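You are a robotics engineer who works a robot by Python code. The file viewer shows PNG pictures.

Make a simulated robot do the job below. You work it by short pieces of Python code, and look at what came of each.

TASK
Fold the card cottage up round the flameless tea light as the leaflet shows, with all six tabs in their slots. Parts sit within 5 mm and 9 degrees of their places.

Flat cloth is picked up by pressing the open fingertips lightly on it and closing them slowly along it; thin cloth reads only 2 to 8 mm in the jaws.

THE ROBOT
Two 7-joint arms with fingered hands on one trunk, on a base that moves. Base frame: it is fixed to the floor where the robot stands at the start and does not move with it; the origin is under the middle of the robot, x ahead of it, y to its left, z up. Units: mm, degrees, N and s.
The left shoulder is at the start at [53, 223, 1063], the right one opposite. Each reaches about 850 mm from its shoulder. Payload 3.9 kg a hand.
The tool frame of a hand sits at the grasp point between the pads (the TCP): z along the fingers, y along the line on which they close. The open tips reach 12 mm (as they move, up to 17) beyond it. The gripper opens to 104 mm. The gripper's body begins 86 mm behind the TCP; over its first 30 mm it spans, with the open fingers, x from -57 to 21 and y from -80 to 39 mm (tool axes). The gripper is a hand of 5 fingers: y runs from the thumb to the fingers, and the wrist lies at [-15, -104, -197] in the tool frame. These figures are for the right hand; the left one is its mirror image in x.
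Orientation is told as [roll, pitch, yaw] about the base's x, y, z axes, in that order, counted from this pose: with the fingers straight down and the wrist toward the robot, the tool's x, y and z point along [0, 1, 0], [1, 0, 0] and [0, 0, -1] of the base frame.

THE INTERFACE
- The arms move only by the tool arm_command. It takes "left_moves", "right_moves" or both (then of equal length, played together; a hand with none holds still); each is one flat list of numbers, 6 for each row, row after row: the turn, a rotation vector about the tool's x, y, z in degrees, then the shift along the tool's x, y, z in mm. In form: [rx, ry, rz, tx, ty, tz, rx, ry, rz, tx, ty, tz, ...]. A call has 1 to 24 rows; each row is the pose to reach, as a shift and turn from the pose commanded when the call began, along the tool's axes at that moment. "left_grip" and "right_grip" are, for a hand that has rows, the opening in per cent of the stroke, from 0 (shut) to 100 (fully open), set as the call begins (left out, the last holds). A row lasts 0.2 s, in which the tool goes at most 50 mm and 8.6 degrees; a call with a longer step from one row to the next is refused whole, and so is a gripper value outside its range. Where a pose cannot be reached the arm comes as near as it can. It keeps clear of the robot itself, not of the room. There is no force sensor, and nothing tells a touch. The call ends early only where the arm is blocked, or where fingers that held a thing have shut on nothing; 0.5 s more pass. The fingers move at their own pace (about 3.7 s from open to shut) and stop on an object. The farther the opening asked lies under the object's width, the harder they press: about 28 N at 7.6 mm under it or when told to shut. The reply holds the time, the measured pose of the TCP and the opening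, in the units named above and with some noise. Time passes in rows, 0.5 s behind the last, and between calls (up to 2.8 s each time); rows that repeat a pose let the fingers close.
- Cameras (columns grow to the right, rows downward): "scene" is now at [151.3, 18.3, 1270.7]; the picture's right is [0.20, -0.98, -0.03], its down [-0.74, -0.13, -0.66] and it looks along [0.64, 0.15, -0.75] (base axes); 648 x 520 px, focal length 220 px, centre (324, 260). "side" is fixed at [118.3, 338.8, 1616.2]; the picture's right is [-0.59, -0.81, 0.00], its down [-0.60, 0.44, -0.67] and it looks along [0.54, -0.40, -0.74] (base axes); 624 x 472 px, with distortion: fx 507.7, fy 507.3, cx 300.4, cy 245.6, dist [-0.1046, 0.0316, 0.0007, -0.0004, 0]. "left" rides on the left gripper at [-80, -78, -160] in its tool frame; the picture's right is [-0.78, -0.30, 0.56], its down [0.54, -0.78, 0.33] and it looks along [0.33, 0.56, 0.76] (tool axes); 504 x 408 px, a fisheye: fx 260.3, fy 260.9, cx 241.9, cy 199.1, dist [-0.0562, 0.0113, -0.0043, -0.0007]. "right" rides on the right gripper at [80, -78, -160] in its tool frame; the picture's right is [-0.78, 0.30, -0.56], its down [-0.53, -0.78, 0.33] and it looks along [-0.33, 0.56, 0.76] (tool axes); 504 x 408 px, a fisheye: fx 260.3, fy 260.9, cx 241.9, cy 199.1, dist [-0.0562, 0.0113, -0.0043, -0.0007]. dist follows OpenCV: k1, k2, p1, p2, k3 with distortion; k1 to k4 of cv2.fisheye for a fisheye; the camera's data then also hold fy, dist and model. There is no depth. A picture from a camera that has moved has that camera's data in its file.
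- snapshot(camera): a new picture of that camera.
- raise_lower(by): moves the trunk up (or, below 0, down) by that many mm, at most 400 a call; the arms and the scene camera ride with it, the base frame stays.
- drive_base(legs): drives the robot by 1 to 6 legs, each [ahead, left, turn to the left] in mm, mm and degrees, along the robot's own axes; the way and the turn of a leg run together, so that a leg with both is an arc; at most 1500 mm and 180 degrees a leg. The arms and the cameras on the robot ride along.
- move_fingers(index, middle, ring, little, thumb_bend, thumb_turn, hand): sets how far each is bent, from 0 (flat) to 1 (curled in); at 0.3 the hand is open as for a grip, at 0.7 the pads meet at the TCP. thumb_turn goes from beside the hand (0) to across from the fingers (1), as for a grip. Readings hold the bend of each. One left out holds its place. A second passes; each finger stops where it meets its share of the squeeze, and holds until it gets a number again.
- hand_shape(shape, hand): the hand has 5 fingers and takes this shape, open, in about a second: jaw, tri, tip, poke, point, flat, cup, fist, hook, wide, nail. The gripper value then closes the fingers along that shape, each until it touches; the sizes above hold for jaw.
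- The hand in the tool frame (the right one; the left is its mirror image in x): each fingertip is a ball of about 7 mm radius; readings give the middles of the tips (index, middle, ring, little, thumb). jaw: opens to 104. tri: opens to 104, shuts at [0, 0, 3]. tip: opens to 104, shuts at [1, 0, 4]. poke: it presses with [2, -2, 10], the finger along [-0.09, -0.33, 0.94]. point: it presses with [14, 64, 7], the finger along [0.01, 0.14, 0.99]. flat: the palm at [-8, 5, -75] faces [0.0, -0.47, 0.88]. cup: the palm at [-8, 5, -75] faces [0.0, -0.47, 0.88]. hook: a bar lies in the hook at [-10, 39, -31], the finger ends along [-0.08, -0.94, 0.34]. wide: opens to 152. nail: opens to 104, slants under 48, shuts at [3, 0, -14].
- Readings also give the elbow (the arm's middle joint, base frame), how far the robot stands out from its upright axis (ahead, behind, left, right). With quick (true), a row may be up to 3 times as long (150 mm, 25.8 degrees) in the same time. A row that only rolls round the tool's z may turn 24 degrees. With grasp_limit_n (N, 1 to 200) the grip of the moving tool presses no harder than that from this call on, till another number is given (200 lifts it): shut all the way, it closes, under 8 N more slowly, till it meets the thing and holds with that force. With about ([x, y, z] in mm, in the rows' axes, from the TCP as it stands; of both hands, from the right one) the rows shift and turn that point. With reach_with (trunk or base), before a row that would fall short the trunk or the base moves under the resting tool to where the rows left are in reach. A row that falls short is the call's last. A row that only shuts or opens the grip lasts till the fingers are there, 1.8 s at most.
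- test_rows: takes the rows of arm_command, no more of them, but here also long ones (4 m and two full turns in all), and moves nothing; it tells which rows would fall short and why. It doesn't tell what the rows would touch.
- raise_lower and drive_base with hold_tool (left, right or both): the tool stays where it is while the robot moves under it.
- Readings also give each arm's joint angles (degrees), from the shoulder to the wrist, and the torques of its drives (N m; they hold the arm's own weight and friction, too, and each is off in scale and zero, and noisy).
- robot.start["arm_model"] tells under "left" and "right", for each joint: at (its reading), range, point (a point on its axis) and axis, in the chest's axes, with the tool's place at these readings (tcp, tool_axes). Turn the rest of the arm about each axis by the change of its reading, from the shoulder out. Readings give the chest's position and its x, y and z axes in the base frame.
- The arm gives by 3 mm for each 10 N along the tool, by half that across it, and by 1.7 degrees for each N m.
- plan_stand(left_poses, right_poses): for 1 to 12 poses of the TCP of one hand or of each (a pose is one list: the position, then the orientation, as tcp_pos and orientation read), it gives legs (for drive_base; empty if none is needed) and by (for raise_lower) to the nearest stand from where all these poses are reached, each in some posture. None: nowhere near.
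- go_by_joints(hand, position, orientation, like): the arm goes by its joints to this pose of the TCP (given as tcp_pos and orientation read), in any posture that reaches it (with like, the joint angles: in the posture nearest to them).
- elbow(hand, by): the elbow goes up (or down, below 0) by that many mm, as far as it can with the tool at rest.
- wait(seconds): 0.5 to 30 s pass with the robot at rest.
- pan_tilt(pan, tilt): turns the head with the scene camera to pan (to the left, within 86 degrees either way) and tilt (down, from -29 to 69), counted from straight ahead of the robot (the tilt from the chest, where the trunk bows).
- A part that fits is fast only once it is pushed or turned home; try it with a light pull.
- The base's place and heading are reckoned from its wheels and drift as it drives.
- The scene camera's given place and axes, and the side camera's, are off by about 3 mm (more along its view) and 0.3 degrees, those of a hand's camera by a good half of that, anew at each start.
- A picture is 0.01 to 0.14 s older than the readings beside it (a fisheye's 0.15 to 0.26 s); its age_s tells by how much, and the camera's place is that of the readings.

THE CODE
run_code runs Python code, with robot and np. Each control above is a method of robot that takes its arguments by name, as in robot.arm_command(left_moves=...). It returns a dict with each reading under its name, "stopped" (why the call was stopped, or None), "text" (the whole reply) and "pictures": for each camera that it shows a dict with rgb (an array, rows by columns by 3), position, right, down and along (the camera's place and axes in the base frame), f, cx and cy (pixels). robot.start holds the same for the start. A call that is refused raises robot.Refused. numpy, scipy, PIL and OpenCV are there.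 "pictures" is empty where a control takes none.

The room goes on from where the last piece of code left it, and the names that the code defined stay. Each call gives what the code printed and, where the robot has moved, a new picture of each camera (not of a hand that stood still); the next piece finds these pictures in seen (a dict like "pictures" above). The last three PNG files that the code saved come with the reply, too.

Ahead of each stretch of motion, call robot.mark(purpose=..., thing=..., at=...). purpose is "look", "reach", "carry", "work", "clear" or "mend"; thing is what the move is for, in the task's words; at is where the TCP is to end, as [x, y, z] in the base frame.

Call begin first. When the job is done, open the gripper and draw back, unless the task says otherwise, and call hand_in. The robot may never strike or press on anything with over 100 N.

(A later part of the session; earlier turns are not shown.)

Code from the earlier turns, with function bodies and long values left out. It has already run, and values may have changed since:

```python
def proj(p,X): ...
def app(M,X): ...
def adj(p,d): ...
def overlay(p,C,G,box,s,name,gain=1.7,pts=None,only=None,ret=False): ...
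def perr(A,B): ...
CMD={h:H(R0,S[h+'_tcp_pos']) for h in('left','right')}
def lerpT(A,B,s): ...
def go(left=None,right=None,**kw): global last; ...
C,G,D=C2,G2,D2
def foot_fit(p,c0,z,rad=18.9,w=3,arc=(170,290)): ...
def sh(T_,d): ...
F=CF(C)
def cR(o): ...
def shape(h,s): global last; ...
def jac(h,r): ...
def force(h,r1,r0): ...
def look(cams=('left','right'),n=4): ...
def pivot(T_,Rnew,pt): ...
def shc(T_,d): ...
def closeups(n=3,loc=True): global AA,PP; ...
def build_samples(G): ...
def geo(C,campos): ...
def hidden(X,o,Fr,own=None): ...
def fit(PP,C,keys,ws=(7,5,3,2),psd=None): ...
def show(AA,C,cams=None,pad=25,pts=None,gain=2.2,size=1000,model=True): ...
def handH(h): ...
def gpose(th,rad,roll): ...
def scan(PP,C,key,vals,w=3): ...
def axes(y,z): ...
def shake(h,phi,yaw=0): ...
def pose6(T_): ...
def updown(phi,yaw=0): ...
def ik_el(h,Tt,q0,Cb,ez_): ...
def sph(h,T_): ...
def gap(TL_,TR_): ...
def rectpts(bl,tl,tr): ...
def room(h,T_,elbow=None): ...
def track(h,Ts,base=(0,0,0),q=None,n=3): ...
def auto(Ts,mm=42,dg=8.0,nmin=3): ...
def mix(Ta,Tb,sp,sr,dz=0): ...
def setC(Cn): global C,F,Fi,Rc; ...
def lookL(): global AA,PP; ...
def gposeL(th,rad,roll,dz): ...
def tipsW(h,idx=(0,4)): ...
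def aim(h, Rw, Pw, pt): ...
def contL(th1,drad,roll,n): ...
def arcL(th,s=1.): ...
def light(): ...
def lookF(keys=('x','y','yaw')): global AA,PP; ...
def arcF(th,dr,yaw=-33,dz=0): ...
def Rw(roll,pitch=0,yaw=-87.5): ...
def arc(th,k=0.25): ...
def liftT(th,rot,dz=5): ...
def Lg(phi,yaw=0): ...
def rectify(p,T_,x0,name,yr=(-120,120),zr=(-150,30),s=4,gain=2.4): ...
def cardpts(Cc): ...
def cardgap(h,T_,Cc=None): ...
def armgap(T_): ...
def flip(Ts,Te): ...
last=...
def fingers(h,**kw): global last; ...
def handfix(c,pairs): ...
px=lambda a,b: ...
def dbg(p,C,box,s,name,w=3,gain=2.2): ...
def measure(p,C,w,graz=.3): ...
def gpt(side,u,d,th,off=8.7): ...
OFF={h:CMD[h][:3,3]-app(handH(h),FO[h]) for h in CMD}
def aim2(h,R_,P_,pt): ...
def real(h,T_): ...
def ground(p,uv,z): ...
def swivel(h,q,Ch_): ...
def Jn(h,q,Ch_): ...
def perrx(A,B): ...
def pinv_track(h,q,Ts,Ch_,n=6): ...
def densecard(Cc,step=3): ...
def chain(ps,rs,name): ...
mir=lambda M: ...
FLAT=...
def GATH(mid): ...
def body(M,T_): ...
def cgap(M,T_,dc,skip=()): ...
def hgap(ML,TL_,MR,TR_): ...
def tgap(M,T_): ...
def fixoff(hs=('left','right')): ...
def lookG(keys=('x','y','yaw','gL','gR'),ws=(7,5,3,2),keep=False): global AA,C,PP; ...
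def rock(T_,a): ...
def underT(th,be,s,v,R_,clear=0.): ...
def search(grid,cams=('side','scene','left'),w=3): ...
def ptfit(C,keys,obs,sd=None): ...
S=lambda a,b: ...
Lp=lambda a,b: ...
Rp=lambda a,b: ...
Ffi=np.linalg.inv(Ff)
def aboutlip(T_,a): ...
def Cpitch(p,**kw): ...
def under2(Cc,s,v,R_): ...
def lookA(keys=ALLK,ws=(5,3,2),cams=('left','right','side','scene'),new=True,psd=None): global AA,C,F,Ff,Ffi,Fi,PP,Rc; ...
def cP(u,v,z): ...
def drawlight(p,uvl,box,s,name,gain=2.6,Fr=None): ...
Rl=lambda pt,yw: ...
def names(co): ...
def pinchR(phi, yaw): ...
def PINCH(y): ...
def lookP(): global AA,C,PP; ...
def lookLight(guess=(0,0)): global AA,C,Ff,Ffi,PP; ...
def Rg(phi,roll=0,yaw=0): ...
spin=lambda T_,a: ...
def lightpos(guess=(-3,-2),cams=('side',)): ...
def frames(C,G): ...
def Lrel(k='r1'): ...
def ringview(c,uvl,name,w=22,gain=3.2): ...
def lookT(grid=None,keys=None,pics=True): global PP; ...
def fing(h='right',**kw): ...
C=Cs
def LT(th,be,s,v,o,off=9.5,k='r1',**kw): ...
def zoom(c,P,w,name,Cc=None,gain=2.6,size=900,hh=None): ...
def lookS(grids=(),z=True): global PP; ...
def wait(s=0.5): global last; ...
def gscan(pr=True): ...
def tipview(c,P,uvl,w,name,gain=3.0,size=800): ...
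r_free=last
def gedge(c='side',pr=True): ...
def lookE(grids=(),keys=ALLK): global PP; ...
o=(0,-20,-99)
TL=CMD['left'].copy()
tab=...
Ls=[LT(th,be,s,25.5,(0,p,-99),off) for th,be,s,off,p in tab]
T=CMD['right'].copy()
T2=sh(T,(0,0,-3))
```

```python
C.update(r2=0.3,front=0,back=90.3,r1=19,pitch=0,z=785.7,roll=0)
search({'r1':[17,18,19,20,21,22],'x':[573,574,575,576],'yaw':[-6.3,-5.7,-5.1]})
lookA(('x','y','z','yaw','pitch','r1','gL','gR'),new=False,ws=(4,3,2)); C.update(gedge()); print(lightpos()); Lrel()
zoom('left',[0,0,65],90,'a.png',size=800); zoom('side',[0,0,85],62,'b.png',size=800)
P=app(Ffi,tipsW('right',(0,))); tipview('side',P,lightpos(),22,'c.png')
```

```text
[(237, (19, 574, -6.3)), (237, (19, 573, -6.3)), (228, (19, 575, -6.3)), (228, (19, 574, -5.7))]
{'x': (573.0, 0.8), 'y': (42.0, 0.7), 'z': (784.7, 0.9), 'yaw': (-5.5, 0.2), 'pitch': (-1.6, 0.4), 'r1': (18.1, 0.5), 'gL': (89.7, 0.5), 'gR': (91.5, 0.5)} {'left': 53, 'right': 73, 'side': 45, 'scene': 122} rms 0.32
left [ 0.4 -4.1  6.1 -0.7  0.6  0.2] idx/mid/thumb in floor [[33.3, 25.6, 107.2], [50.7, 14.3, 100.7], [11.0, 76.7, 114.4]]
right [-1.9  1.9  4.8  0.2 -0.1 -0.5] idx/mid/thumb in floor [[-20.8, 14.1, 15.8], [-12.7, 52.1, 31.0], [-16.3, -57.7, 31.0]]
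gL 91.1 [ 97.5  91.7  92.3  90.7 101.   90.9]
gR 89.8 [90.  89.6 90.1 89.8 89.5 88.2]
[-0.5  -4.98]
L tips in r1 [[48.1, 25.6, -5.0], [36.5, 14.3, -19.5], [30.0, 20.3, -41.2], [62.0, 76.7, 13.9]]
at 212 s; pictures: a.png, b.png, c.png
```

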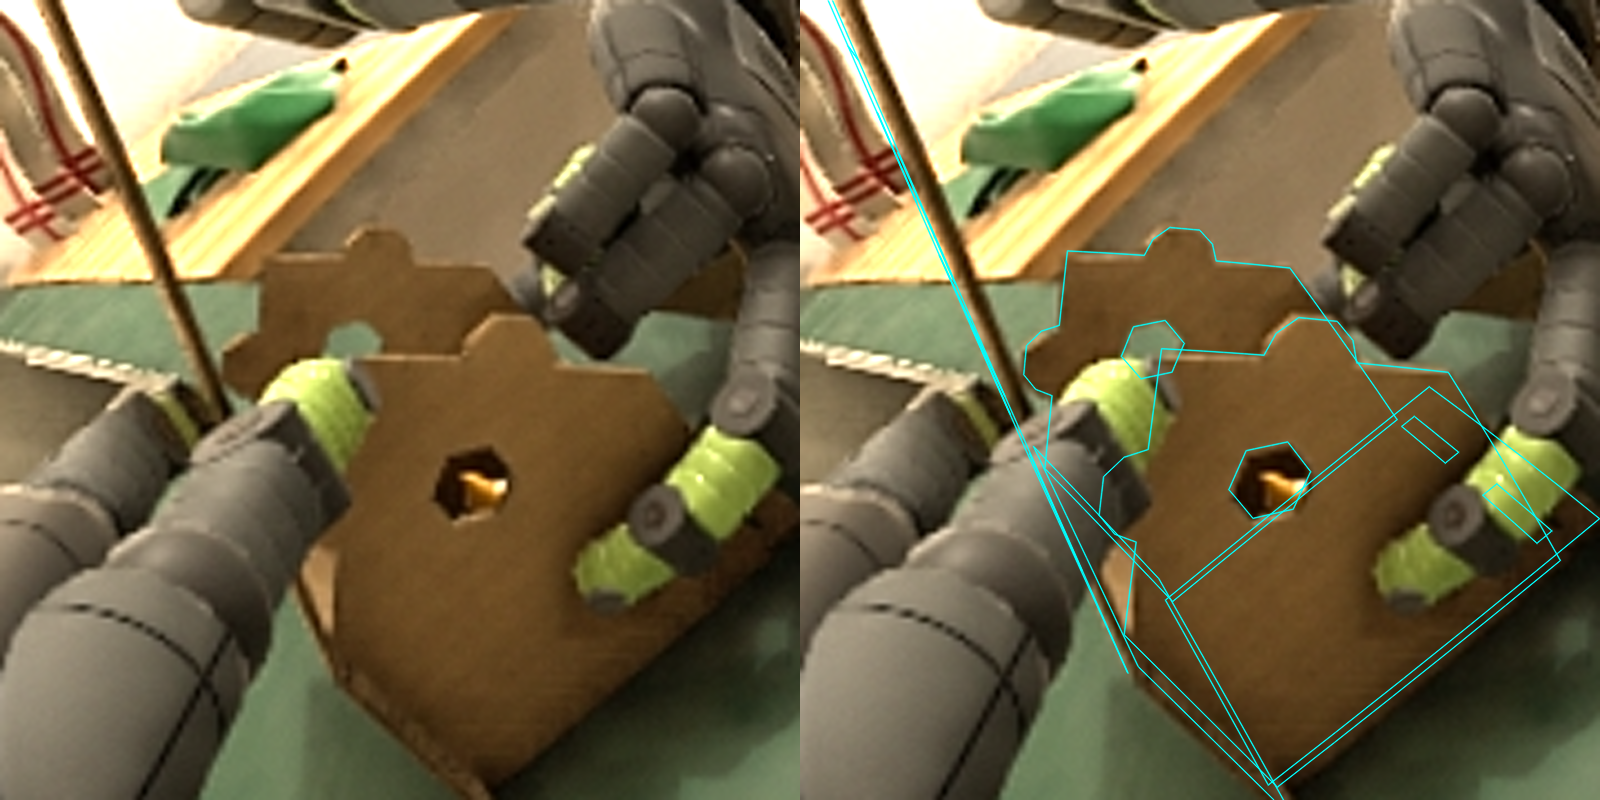

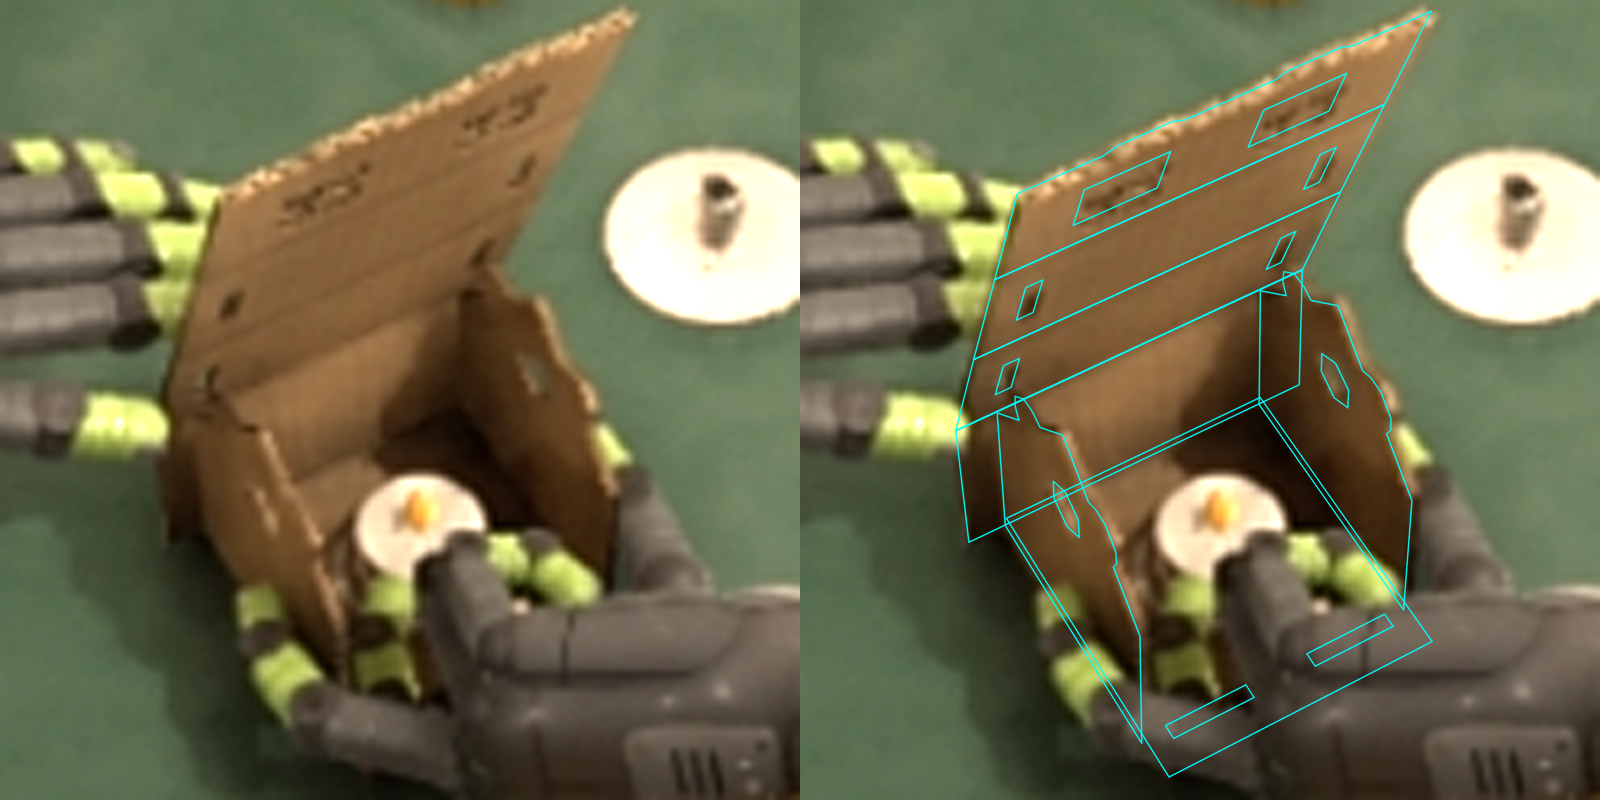

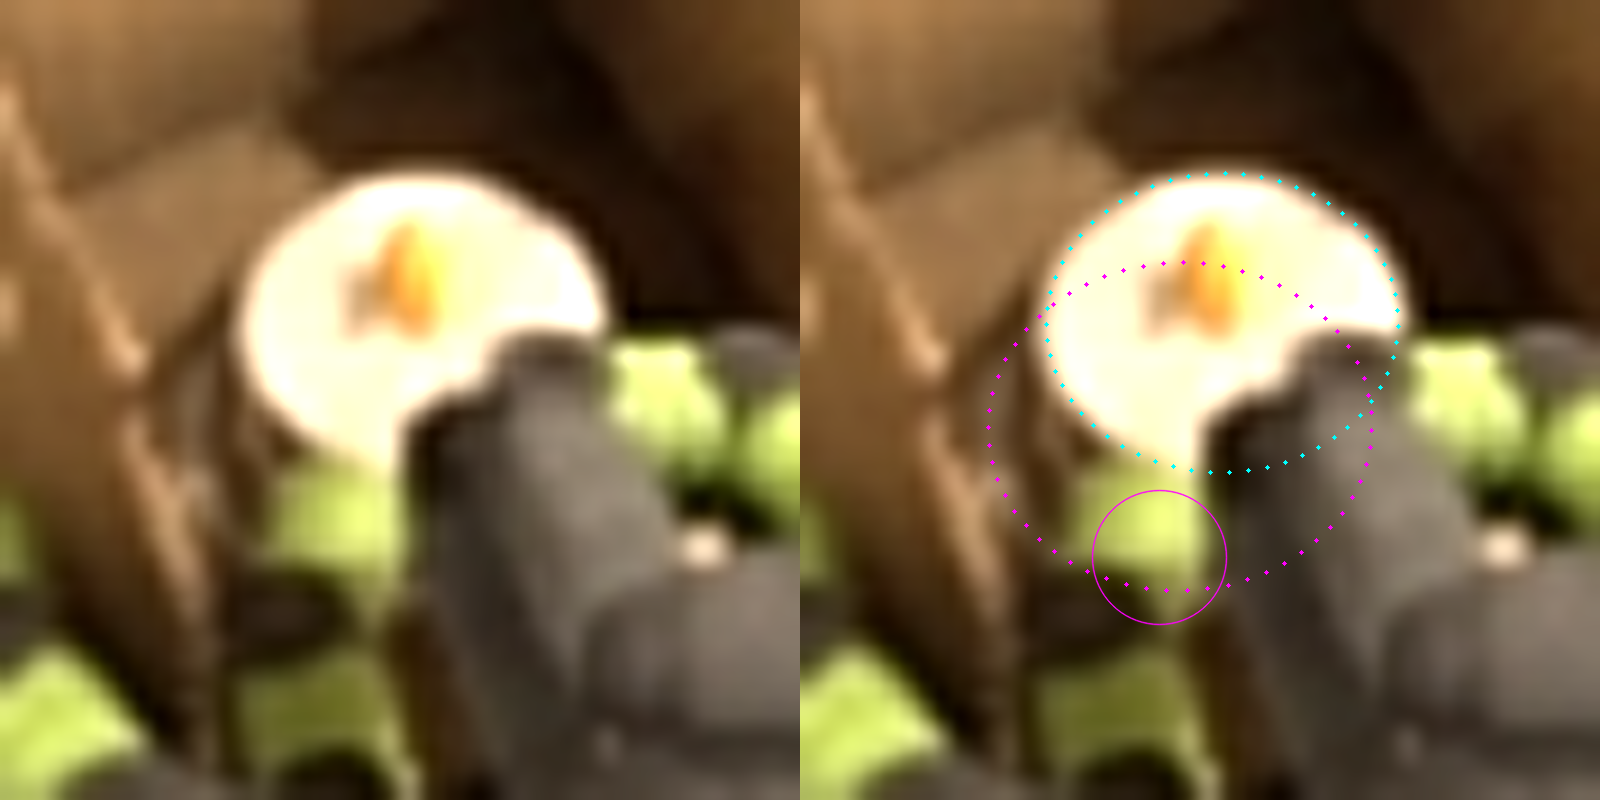

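```python
TL=CMD['left'].copy(); TL2=shc(TL,(-10,0,-5.3)); T=CMD['right'].copy(); T2=shc(T,(-2,0.2,0))
go(left=[lerpT(TL,TL2,x) for x in(.4,.7,.9,1)],right=[lerpT(T,T2,x) for x in(.4,.8,1,1)]); print(force('left',last,r_free))
C.update(back=90.3,r1=31,r2=0.5,front=0,pitch=0,z=785.7,x=574)
PP=look(('left','right','side','scene'),4)
search({'r1':[24,26,28,30,32,34,36],'x':[571,573,575],'yaw':[-6.2,-5.2]})
lookA(('x','y','z','yaw','pitch','r1','gL','gR'),new=False,ws=(4,3,2),psd={'pitch':.5}); gedge(); print(lightpos()); Lrel()
zoom('left',[0,0,65],90,'a.png',size=800); zoom('side',[0,0,85],62,'b.png',size=800); zoom('right',[0,0,70],80,'c.png',size=800)
```

```text
t 213.0 stopped None
left tcp [629.8, 148.3, 829.6] [-0.2, -15.7, -104.8] err [-0.58  0.5   3.44 -0.63  0.37  0.4 ] open 41.4
   q [52.5, 41.4, -27.9, 87.6, 104.3, -93.7, -65.3] tau [13.48, 4.61, 3.75, 4.14, 0.75, -0.24, -0.21]
   bend [0.0, 0.0, 0.01, 0.0, 0.32, 0.01] tips [[-8.3, 98.2, -29.7], [9.8, 105.6, -19.9], [31.1, 96.7, -24.0], [54.8, 75.2, -36.8], [-40.1, 56.1, -46.7]]
right tcp [555.9, 39.0, 808.7] [-78.2, 4.4, 85.3] err [ 1.44 -0.73  1.55  0.21  0.16 -0.33] open 58.7
   q [69.7, 19.3, -107.0, 124.9, -26.5, -71.4, 4.0] tau [8.92, -1.56, 5.17, 2.26, -1.08, 0.09, 0.2]
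   bend [0.62, 0.32, 1.0, 1.0, 0.37, 0.99] tips [[7.7, 20.0, 0.6], [-11.9, 56.6, 4.8], [-24.8, -9.4, -62.1], [-35.8, -9.6, -66.7], [-2.2, -53.2, 2.0]]
[ 0.36 -0.6   3.54]
[(101, (26, 571, -5.2)), (101, (24, 571, -5.2)), (100, (34, 571, -5.2)), (100, (32, 571, -5.2))]
{'x': (568.5, 1.0), 'y': (43.5, 0.8), 'z': (783.8, 1.2), 'yaw': (-4.9, 0.2), 'pitch': (-0.1, 0.2), 'r1': (27.7, 0.6), 'gL': (91.0, 0.4), 'gR': (92.0, 0.9)} {'left': 63, 'right': 69, 'side': 4, 'scene': 13} rms 0.3
left [-1.  -4.6  5.3 -0.7  0.3  0.2] idx/mid/thumb in floor [[25.2, 25.0, 104.3], [41.3, 12.1, 96.8], [2.0, 75.0, 109.3]]
right [-0.7  2.8  5.1  0.3 -0.1 -0.3] idx/mid/thumb in floor [[-17.3, 14.4, 16.4], [-9.4, 52.3, 32.0], [-13.7, -57.9, 31.3]]
gL 100.9 [ 87.   94.   81.4  91.4 100.9  91.2]
gR 89.2 [89.4 89.1 89.5 89.3 88.2 82.4]
[ 1.94 -6.31]
L tips in r1 [[47.8, 25.0, -4.5], [33.7, 12.1, -15.1], [24.3, 17.9, -35.8], [63.1, 75.0, 13.7]]
at 213 s; pictures: scene, left, side, a.png, b.png, c.png
```

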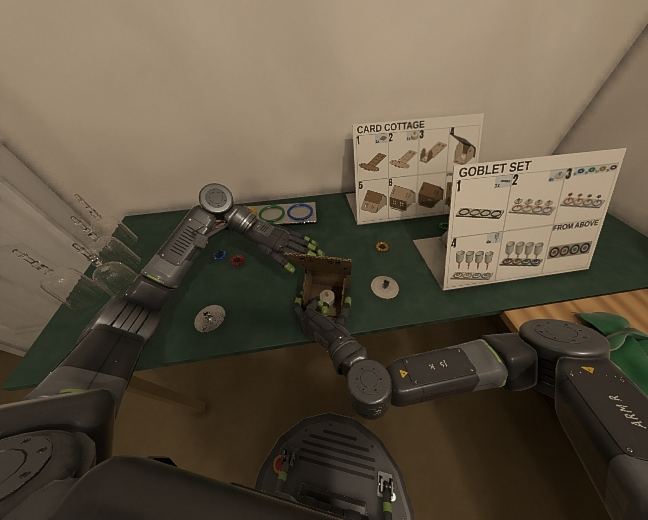

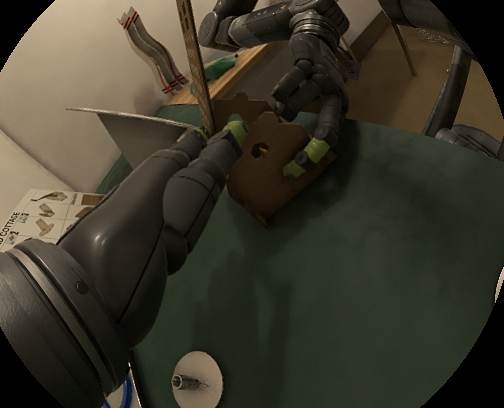

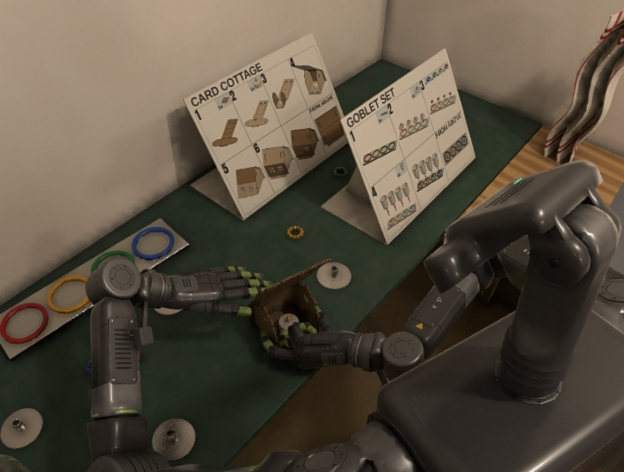

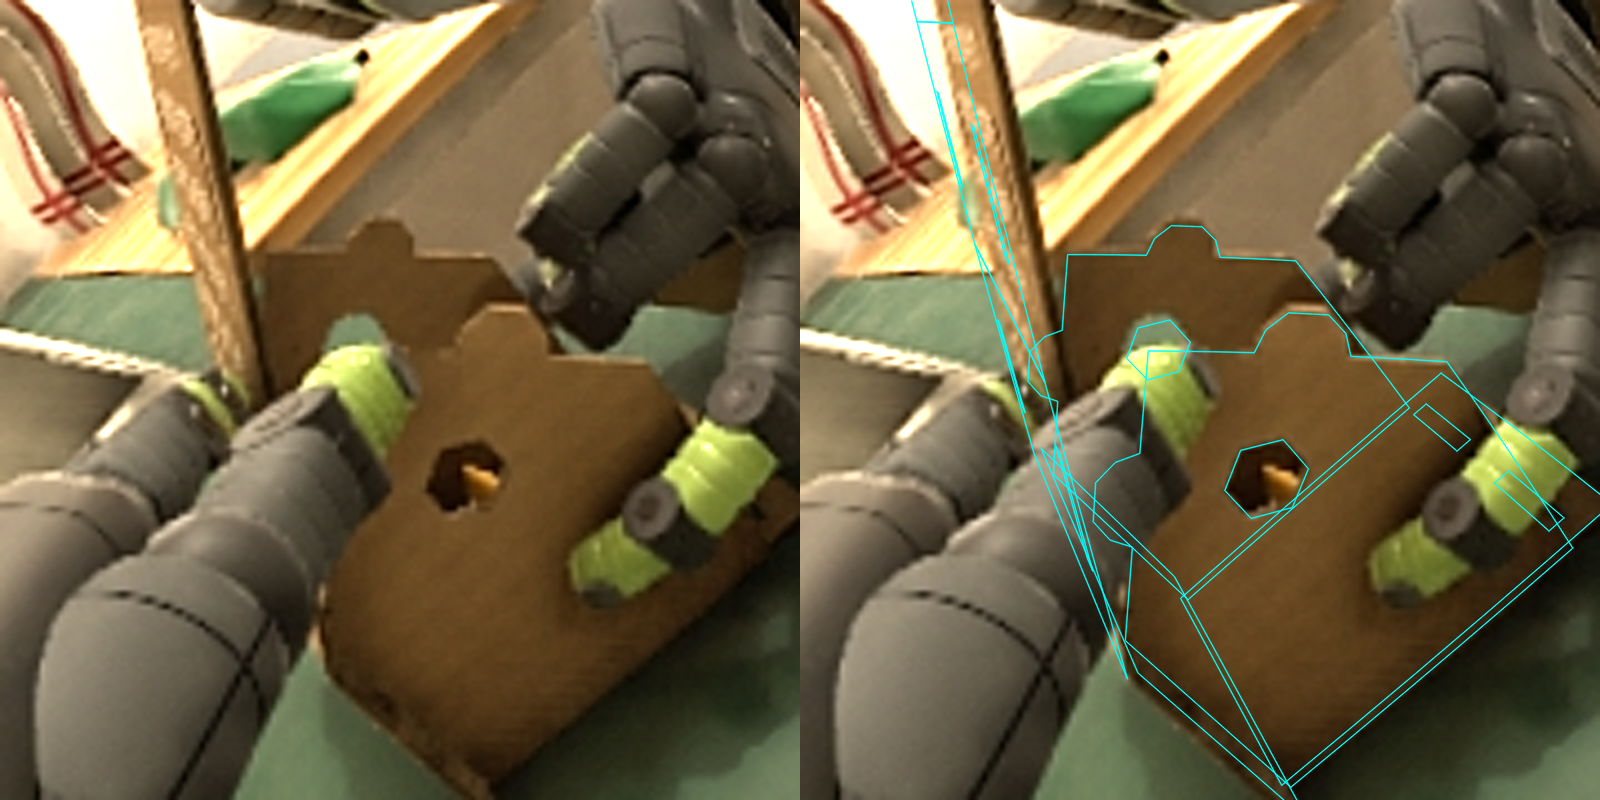

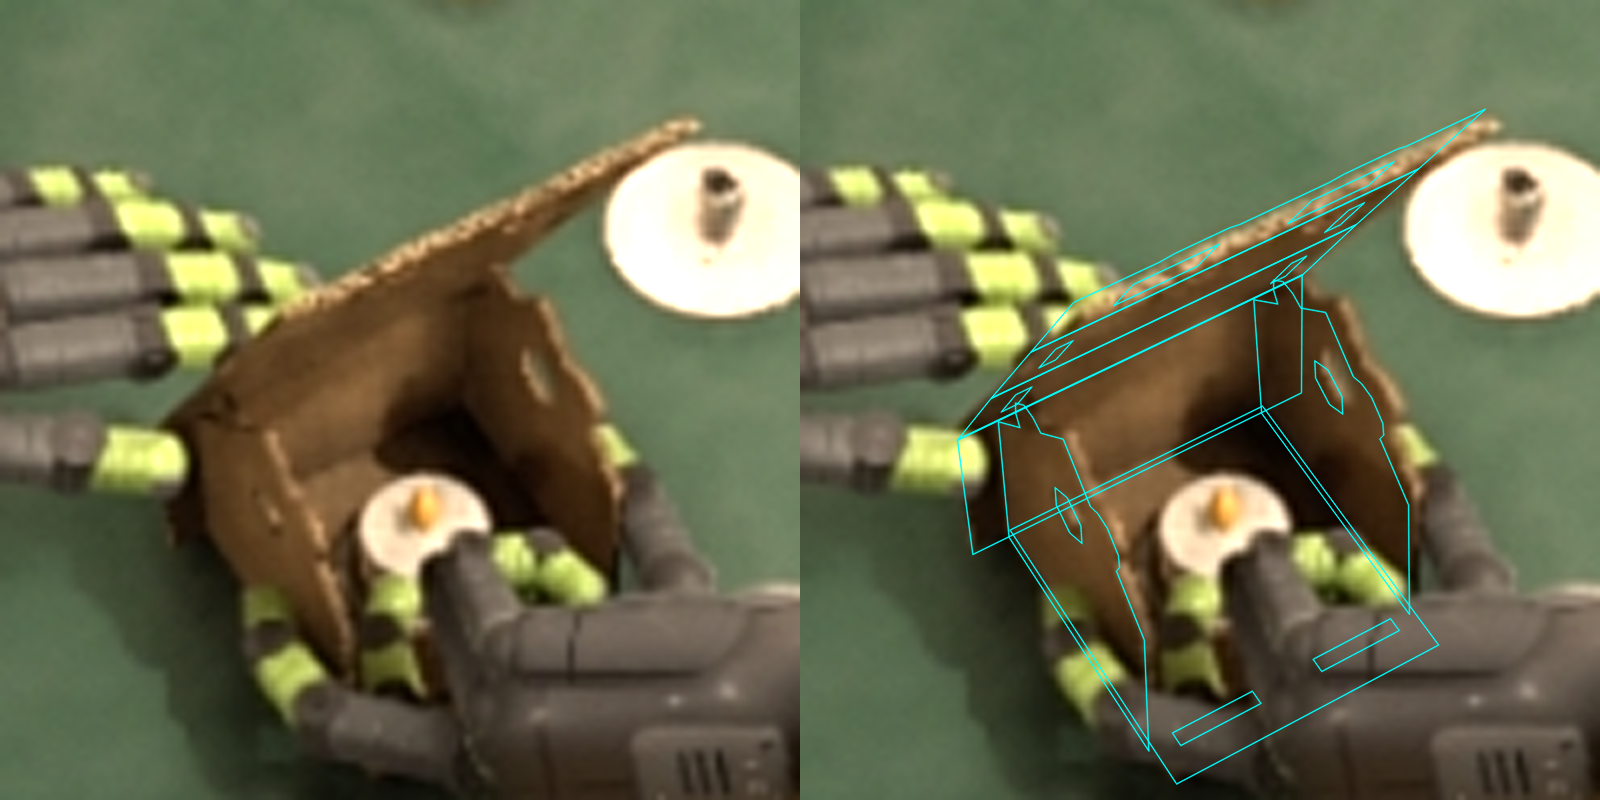

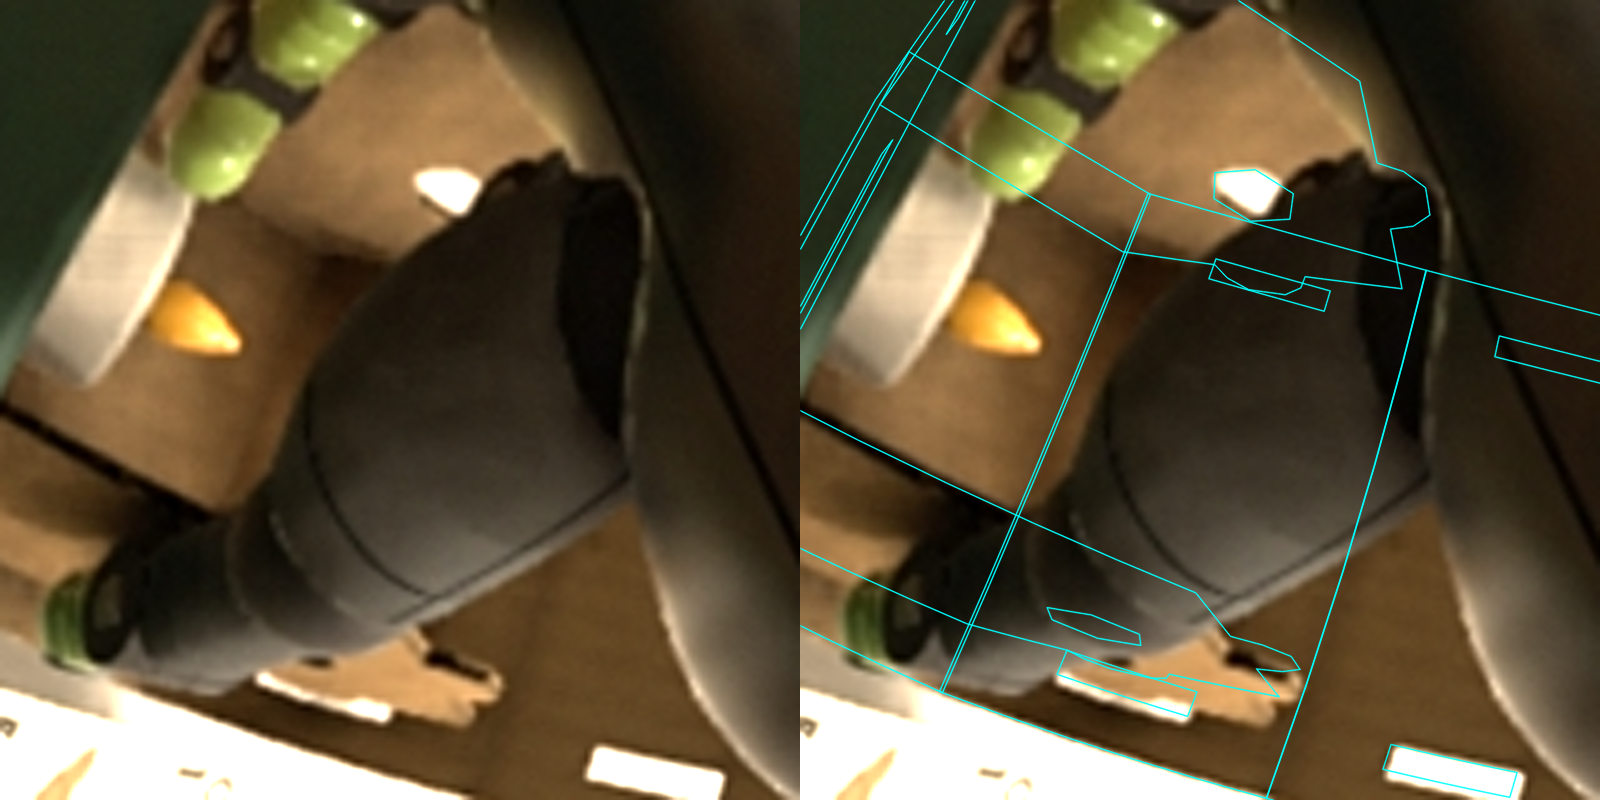

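```python
def raw(specs,size=900,gain=2.8):
    for (c,P,w),n in zip(specs,'abc'):
        p=adj(PP[c],D[c]); u=proj(p,app(F,P)); b=(int(u[0])-w,int(u[1])-w,int(u[0])+w,int(u[1])+w); b=(max(0,b[0]),max(0,b[1]),b[2],b[3]); overlay(p,None,G,b,size/2/w,n+'.png',gain); print(c,b,size/2/w)
TL=CMD['left'].copy(); TL2=shc(TL,(-5.5,0,-4.2))
go(left=[lerpT(TL,TL2,x) for x in(.5,.9,1)]); print(force('left',last,r_free))
PP=look(('left','right','side','scene'),4)
raw([('left',[0,0,65],90),('side',[0,0,85],62),('right',[0,0,70],80)],800)
```

```text
t 214.1 stopped None
left tcp [623.3, 148.3, 827.5] [-0.3, -15.7, -104.9] err [-1.6   0.03  5.54 -0.6   0.46  0.27] open 43.1
   q [51.2, 41.8, -27.5, 88.9, 104.4, -93.0, -65.2] tau [13.68, 4.94, 3.58, 4.01, 0.91, -0.19, -0.21]
   bend [0.0, 0.0, 0.01, 0.0, 0.32, 0.01] tips [[-5.9, 100.0, -28.8], [9.8, 105.6, -19.9], [31.1, 96.7, -24.0], [54.8, 75.2, -36.8], [-40.1, 56.1, -46.7]]
right tcp [556.0, 38.9, 808.7] [-78.2, 4.4, 85.3] err [ 1.54 -0.83  1.55  0.21  0.16 -0.33] open 58.8
   q [69.7, 19.3, -107.0, 124.9, -26.5, -71.4, 4.0] tau [9.22, -1.63, 5.28, 2.55, -1.13, 0.1, 0.17]
   bend [0.62, 0.32, 1.0, 1.0, 0.37, 0.99] tips [[7.7, 20.0, 0.6], [-11.9, 56.6, 4.8], [-24.8, -9.4, -62.1], [-35.8, -9.6, -66.7], [-2.2, -53.2, 2.0]]
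[ 0.6  -0.35  3.04]
left (148, 42, 328, 222) 4.444444444444445
side (223, 239, 347, 363) 6.451612903225806
right (197, 190, 357, 350) 5.0
at 214 s; pictures: scene, left, side, a.png, b.png, c.png
```

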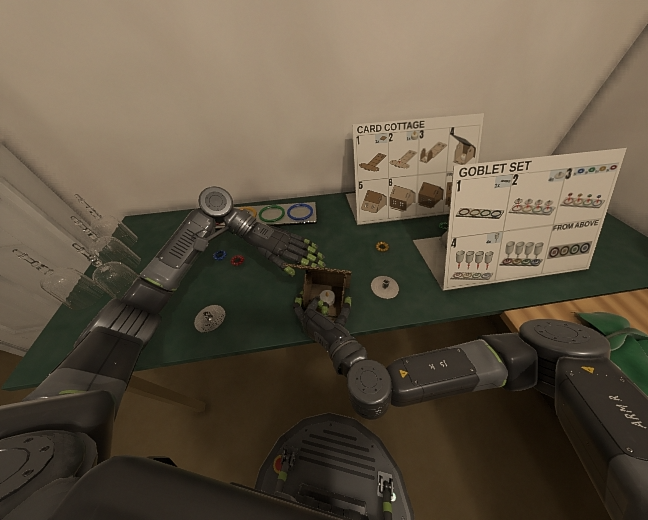

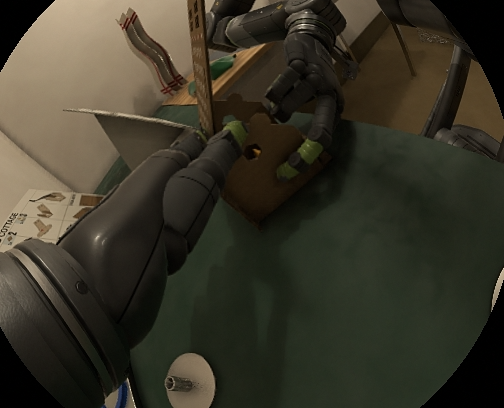

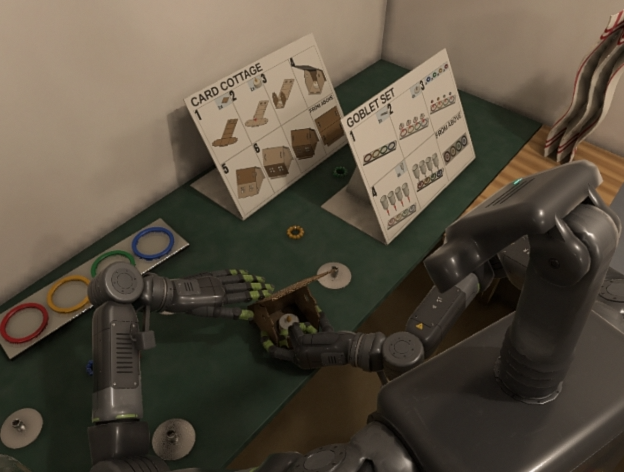

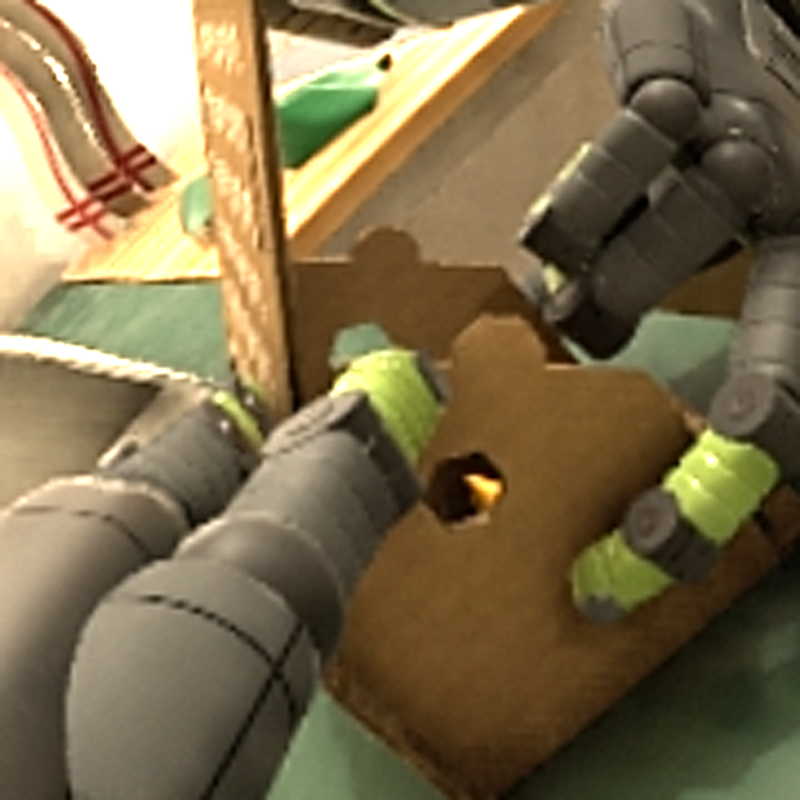

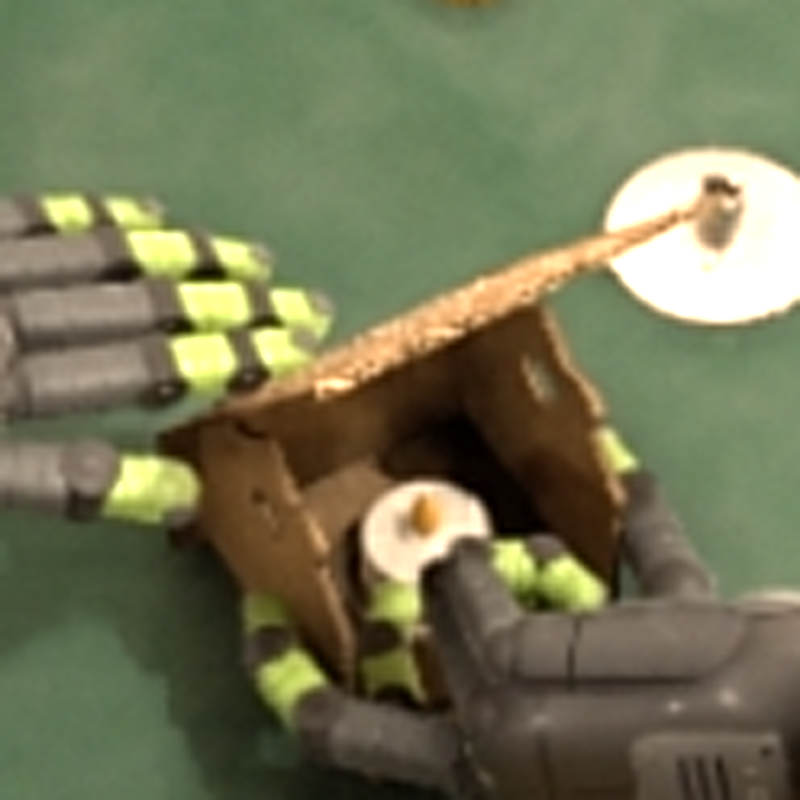

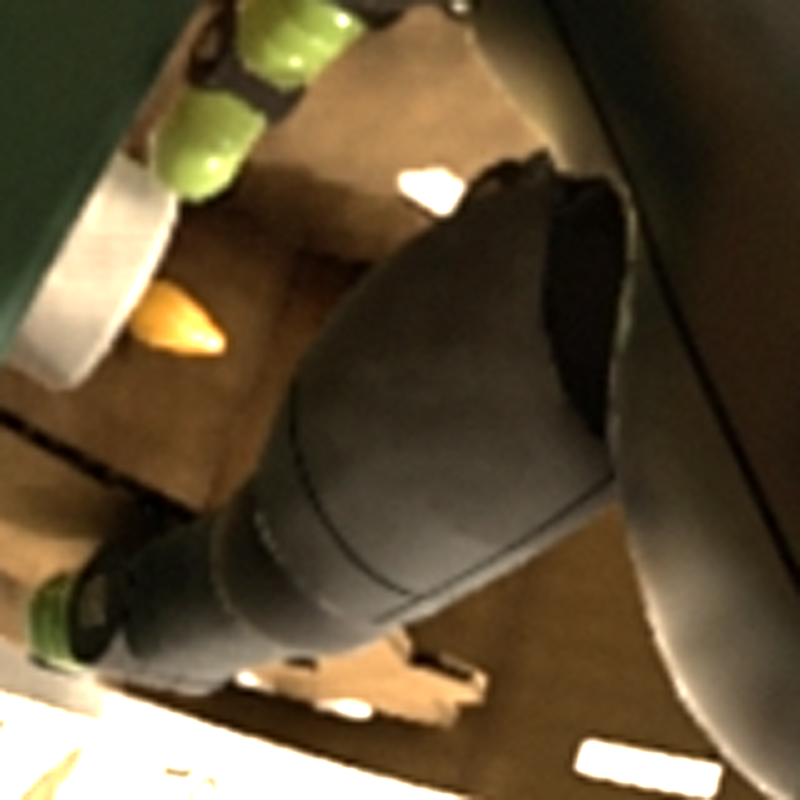

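```python
TL=CMD['left'].copy(); TL2=shc(TL,(-7,0,-8))
go(left=[lerpT(TL,TL2,x) for x in(.4,.75,.93,1)]); print(force('left',last,r_free))
PP=look(('left','right','side','scene'),4)
raw([('left',[0,0,65],90),('side',[0,0,85],62),('right',[0,0,70],80)],800)
```

```text
t 215.2 stopped None
left tcp [617.5, 148.5, 819.8] [-0.3, -16.4, -104.6] err [-0.42 -0.36  5.84 -1.28  0.64  0.57] open 45.5
   q [49.4, 42.3, -27.1, 89.9, 104.6, -92.1, -65.7] tau [12.27, 4.61, 2.69, 4.67, 0.54, -0.44, -0.28]
   bend [0.0, 0.0, 0.01, 0.0, 0.32, 0.01] tips [[-2.9, 101.7, -34.1], [9.8, 105.6, -19.9], [31.1, 96.7, -24.0], [54.8, 75.2, -36.8], [-40.1, 56.1, -46.7]]
right tcp [554.8, 38.2, 807.3] [-78.2, 4.4, 85.2] err [ 0.34 -1.53  0.15  0.21  0.16 -0.43] open 59.4
   q [69.7, 19.3, -107.0, 124.9, -26.5, -71.5, 4.0] tau [9.46, -2.47, 5.4, 2.47, -1.1, 0.35, 0.15]
   bend [0.62, 0.3, 1.0, 1.0, 0.37, 0.99] tips [[7.7, 20.0, 0.6], [-10.1, 59.5, 4.1], [-24.8, -9.4, -62.1], [-35.8, -9.6, -66.7], [-2.2, -53.2, 2.0]]
[1.21 0.25 6.12]
left (140, 42, 320, 222) 4.444444444444445
side (223, 239, 347, 363) 6.451612903225806
right (195, 189, 355, 349) 5.0
at 215 s; pictures: scene, left, side, a.png, b.png, c.png
```

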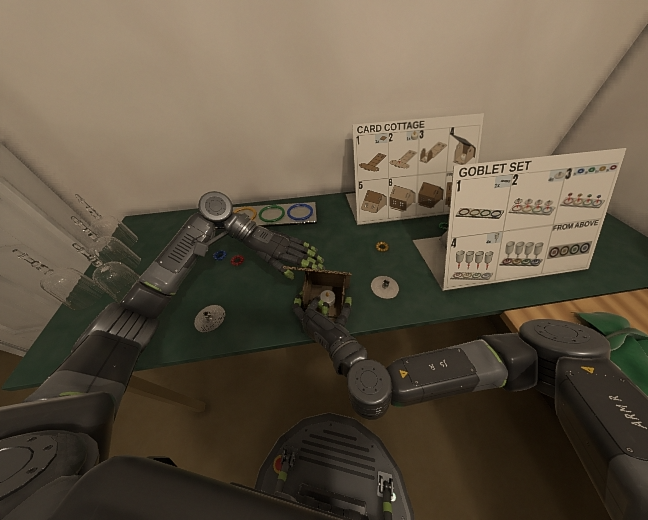

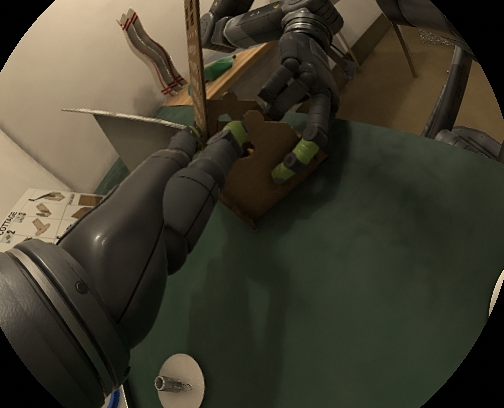

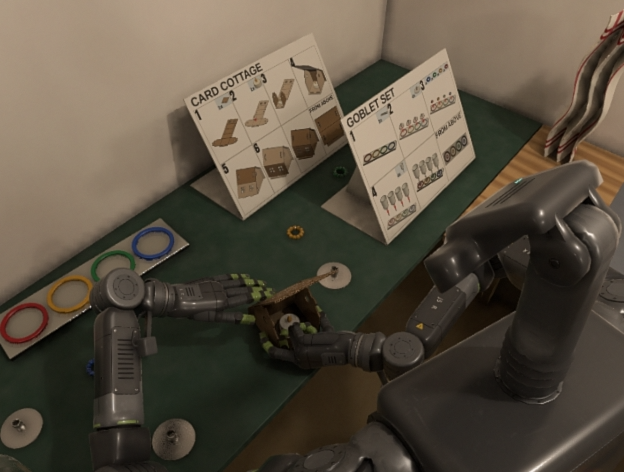

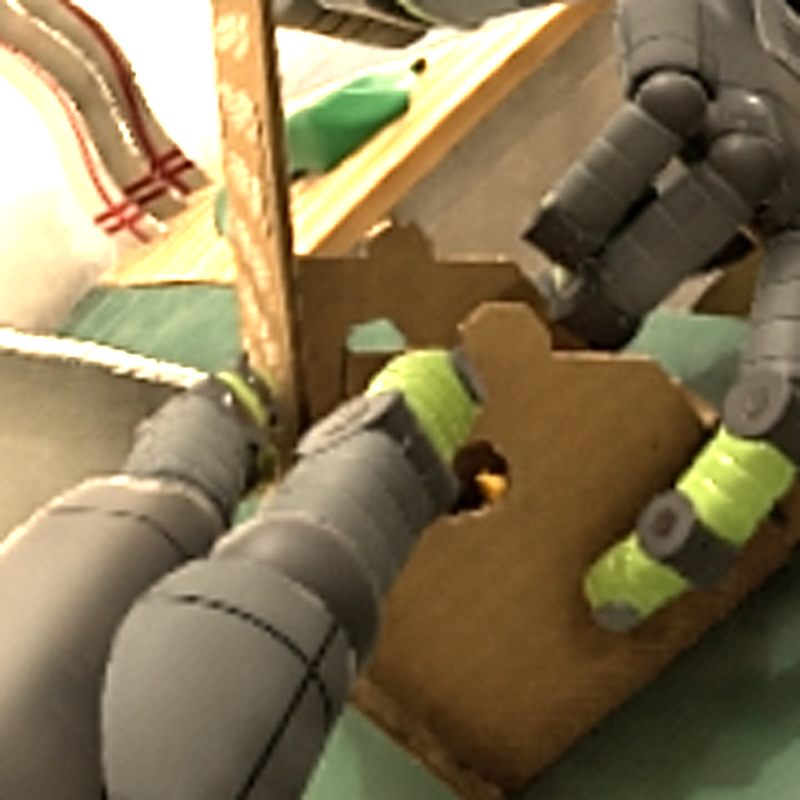

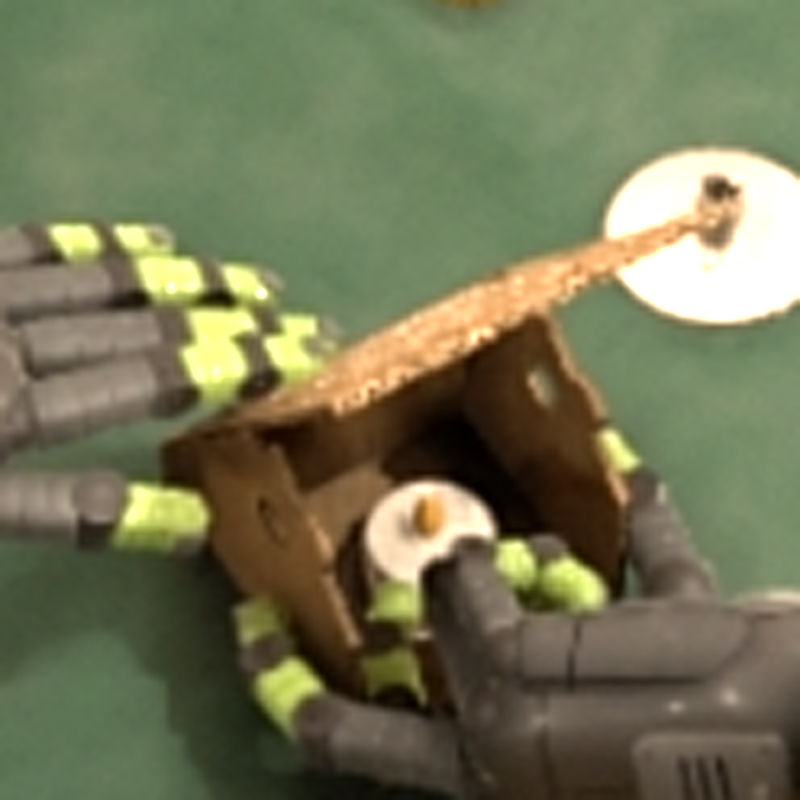

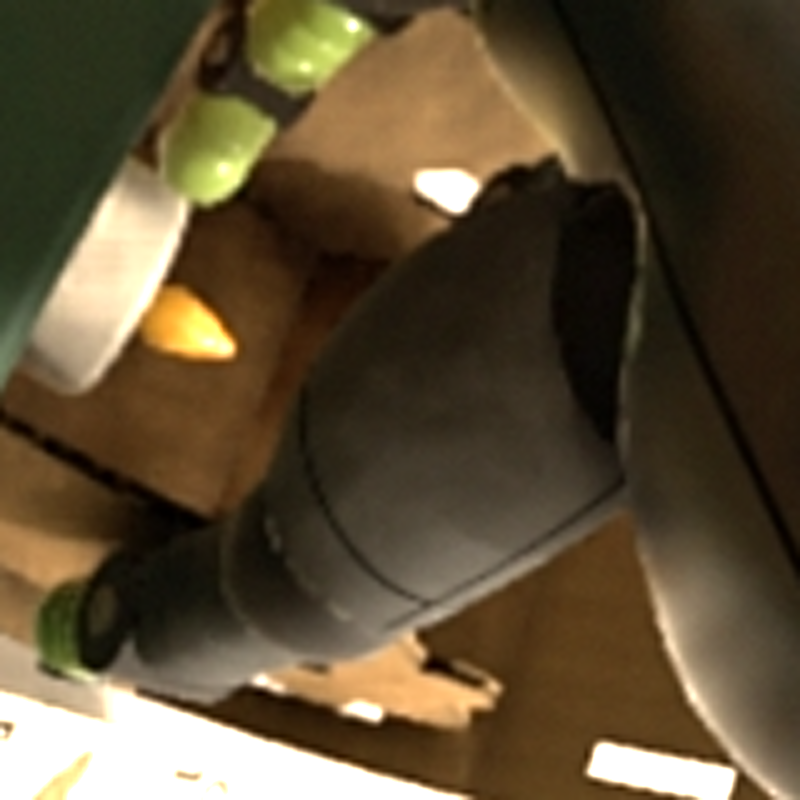

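```python
raw([('scene',[0,0,65],40),('side',[0,0,85],62),('left',[0,0,100],120)],1100,3.2)
```

```text
scene (283, 245, 363, 325) 13.75
side (223, 239, 347, 363) 8.870967741935484
left (87, 0, 327, 228) 4.583333333333333
at 215 s; pictures: a.png, b.png, c.png
```

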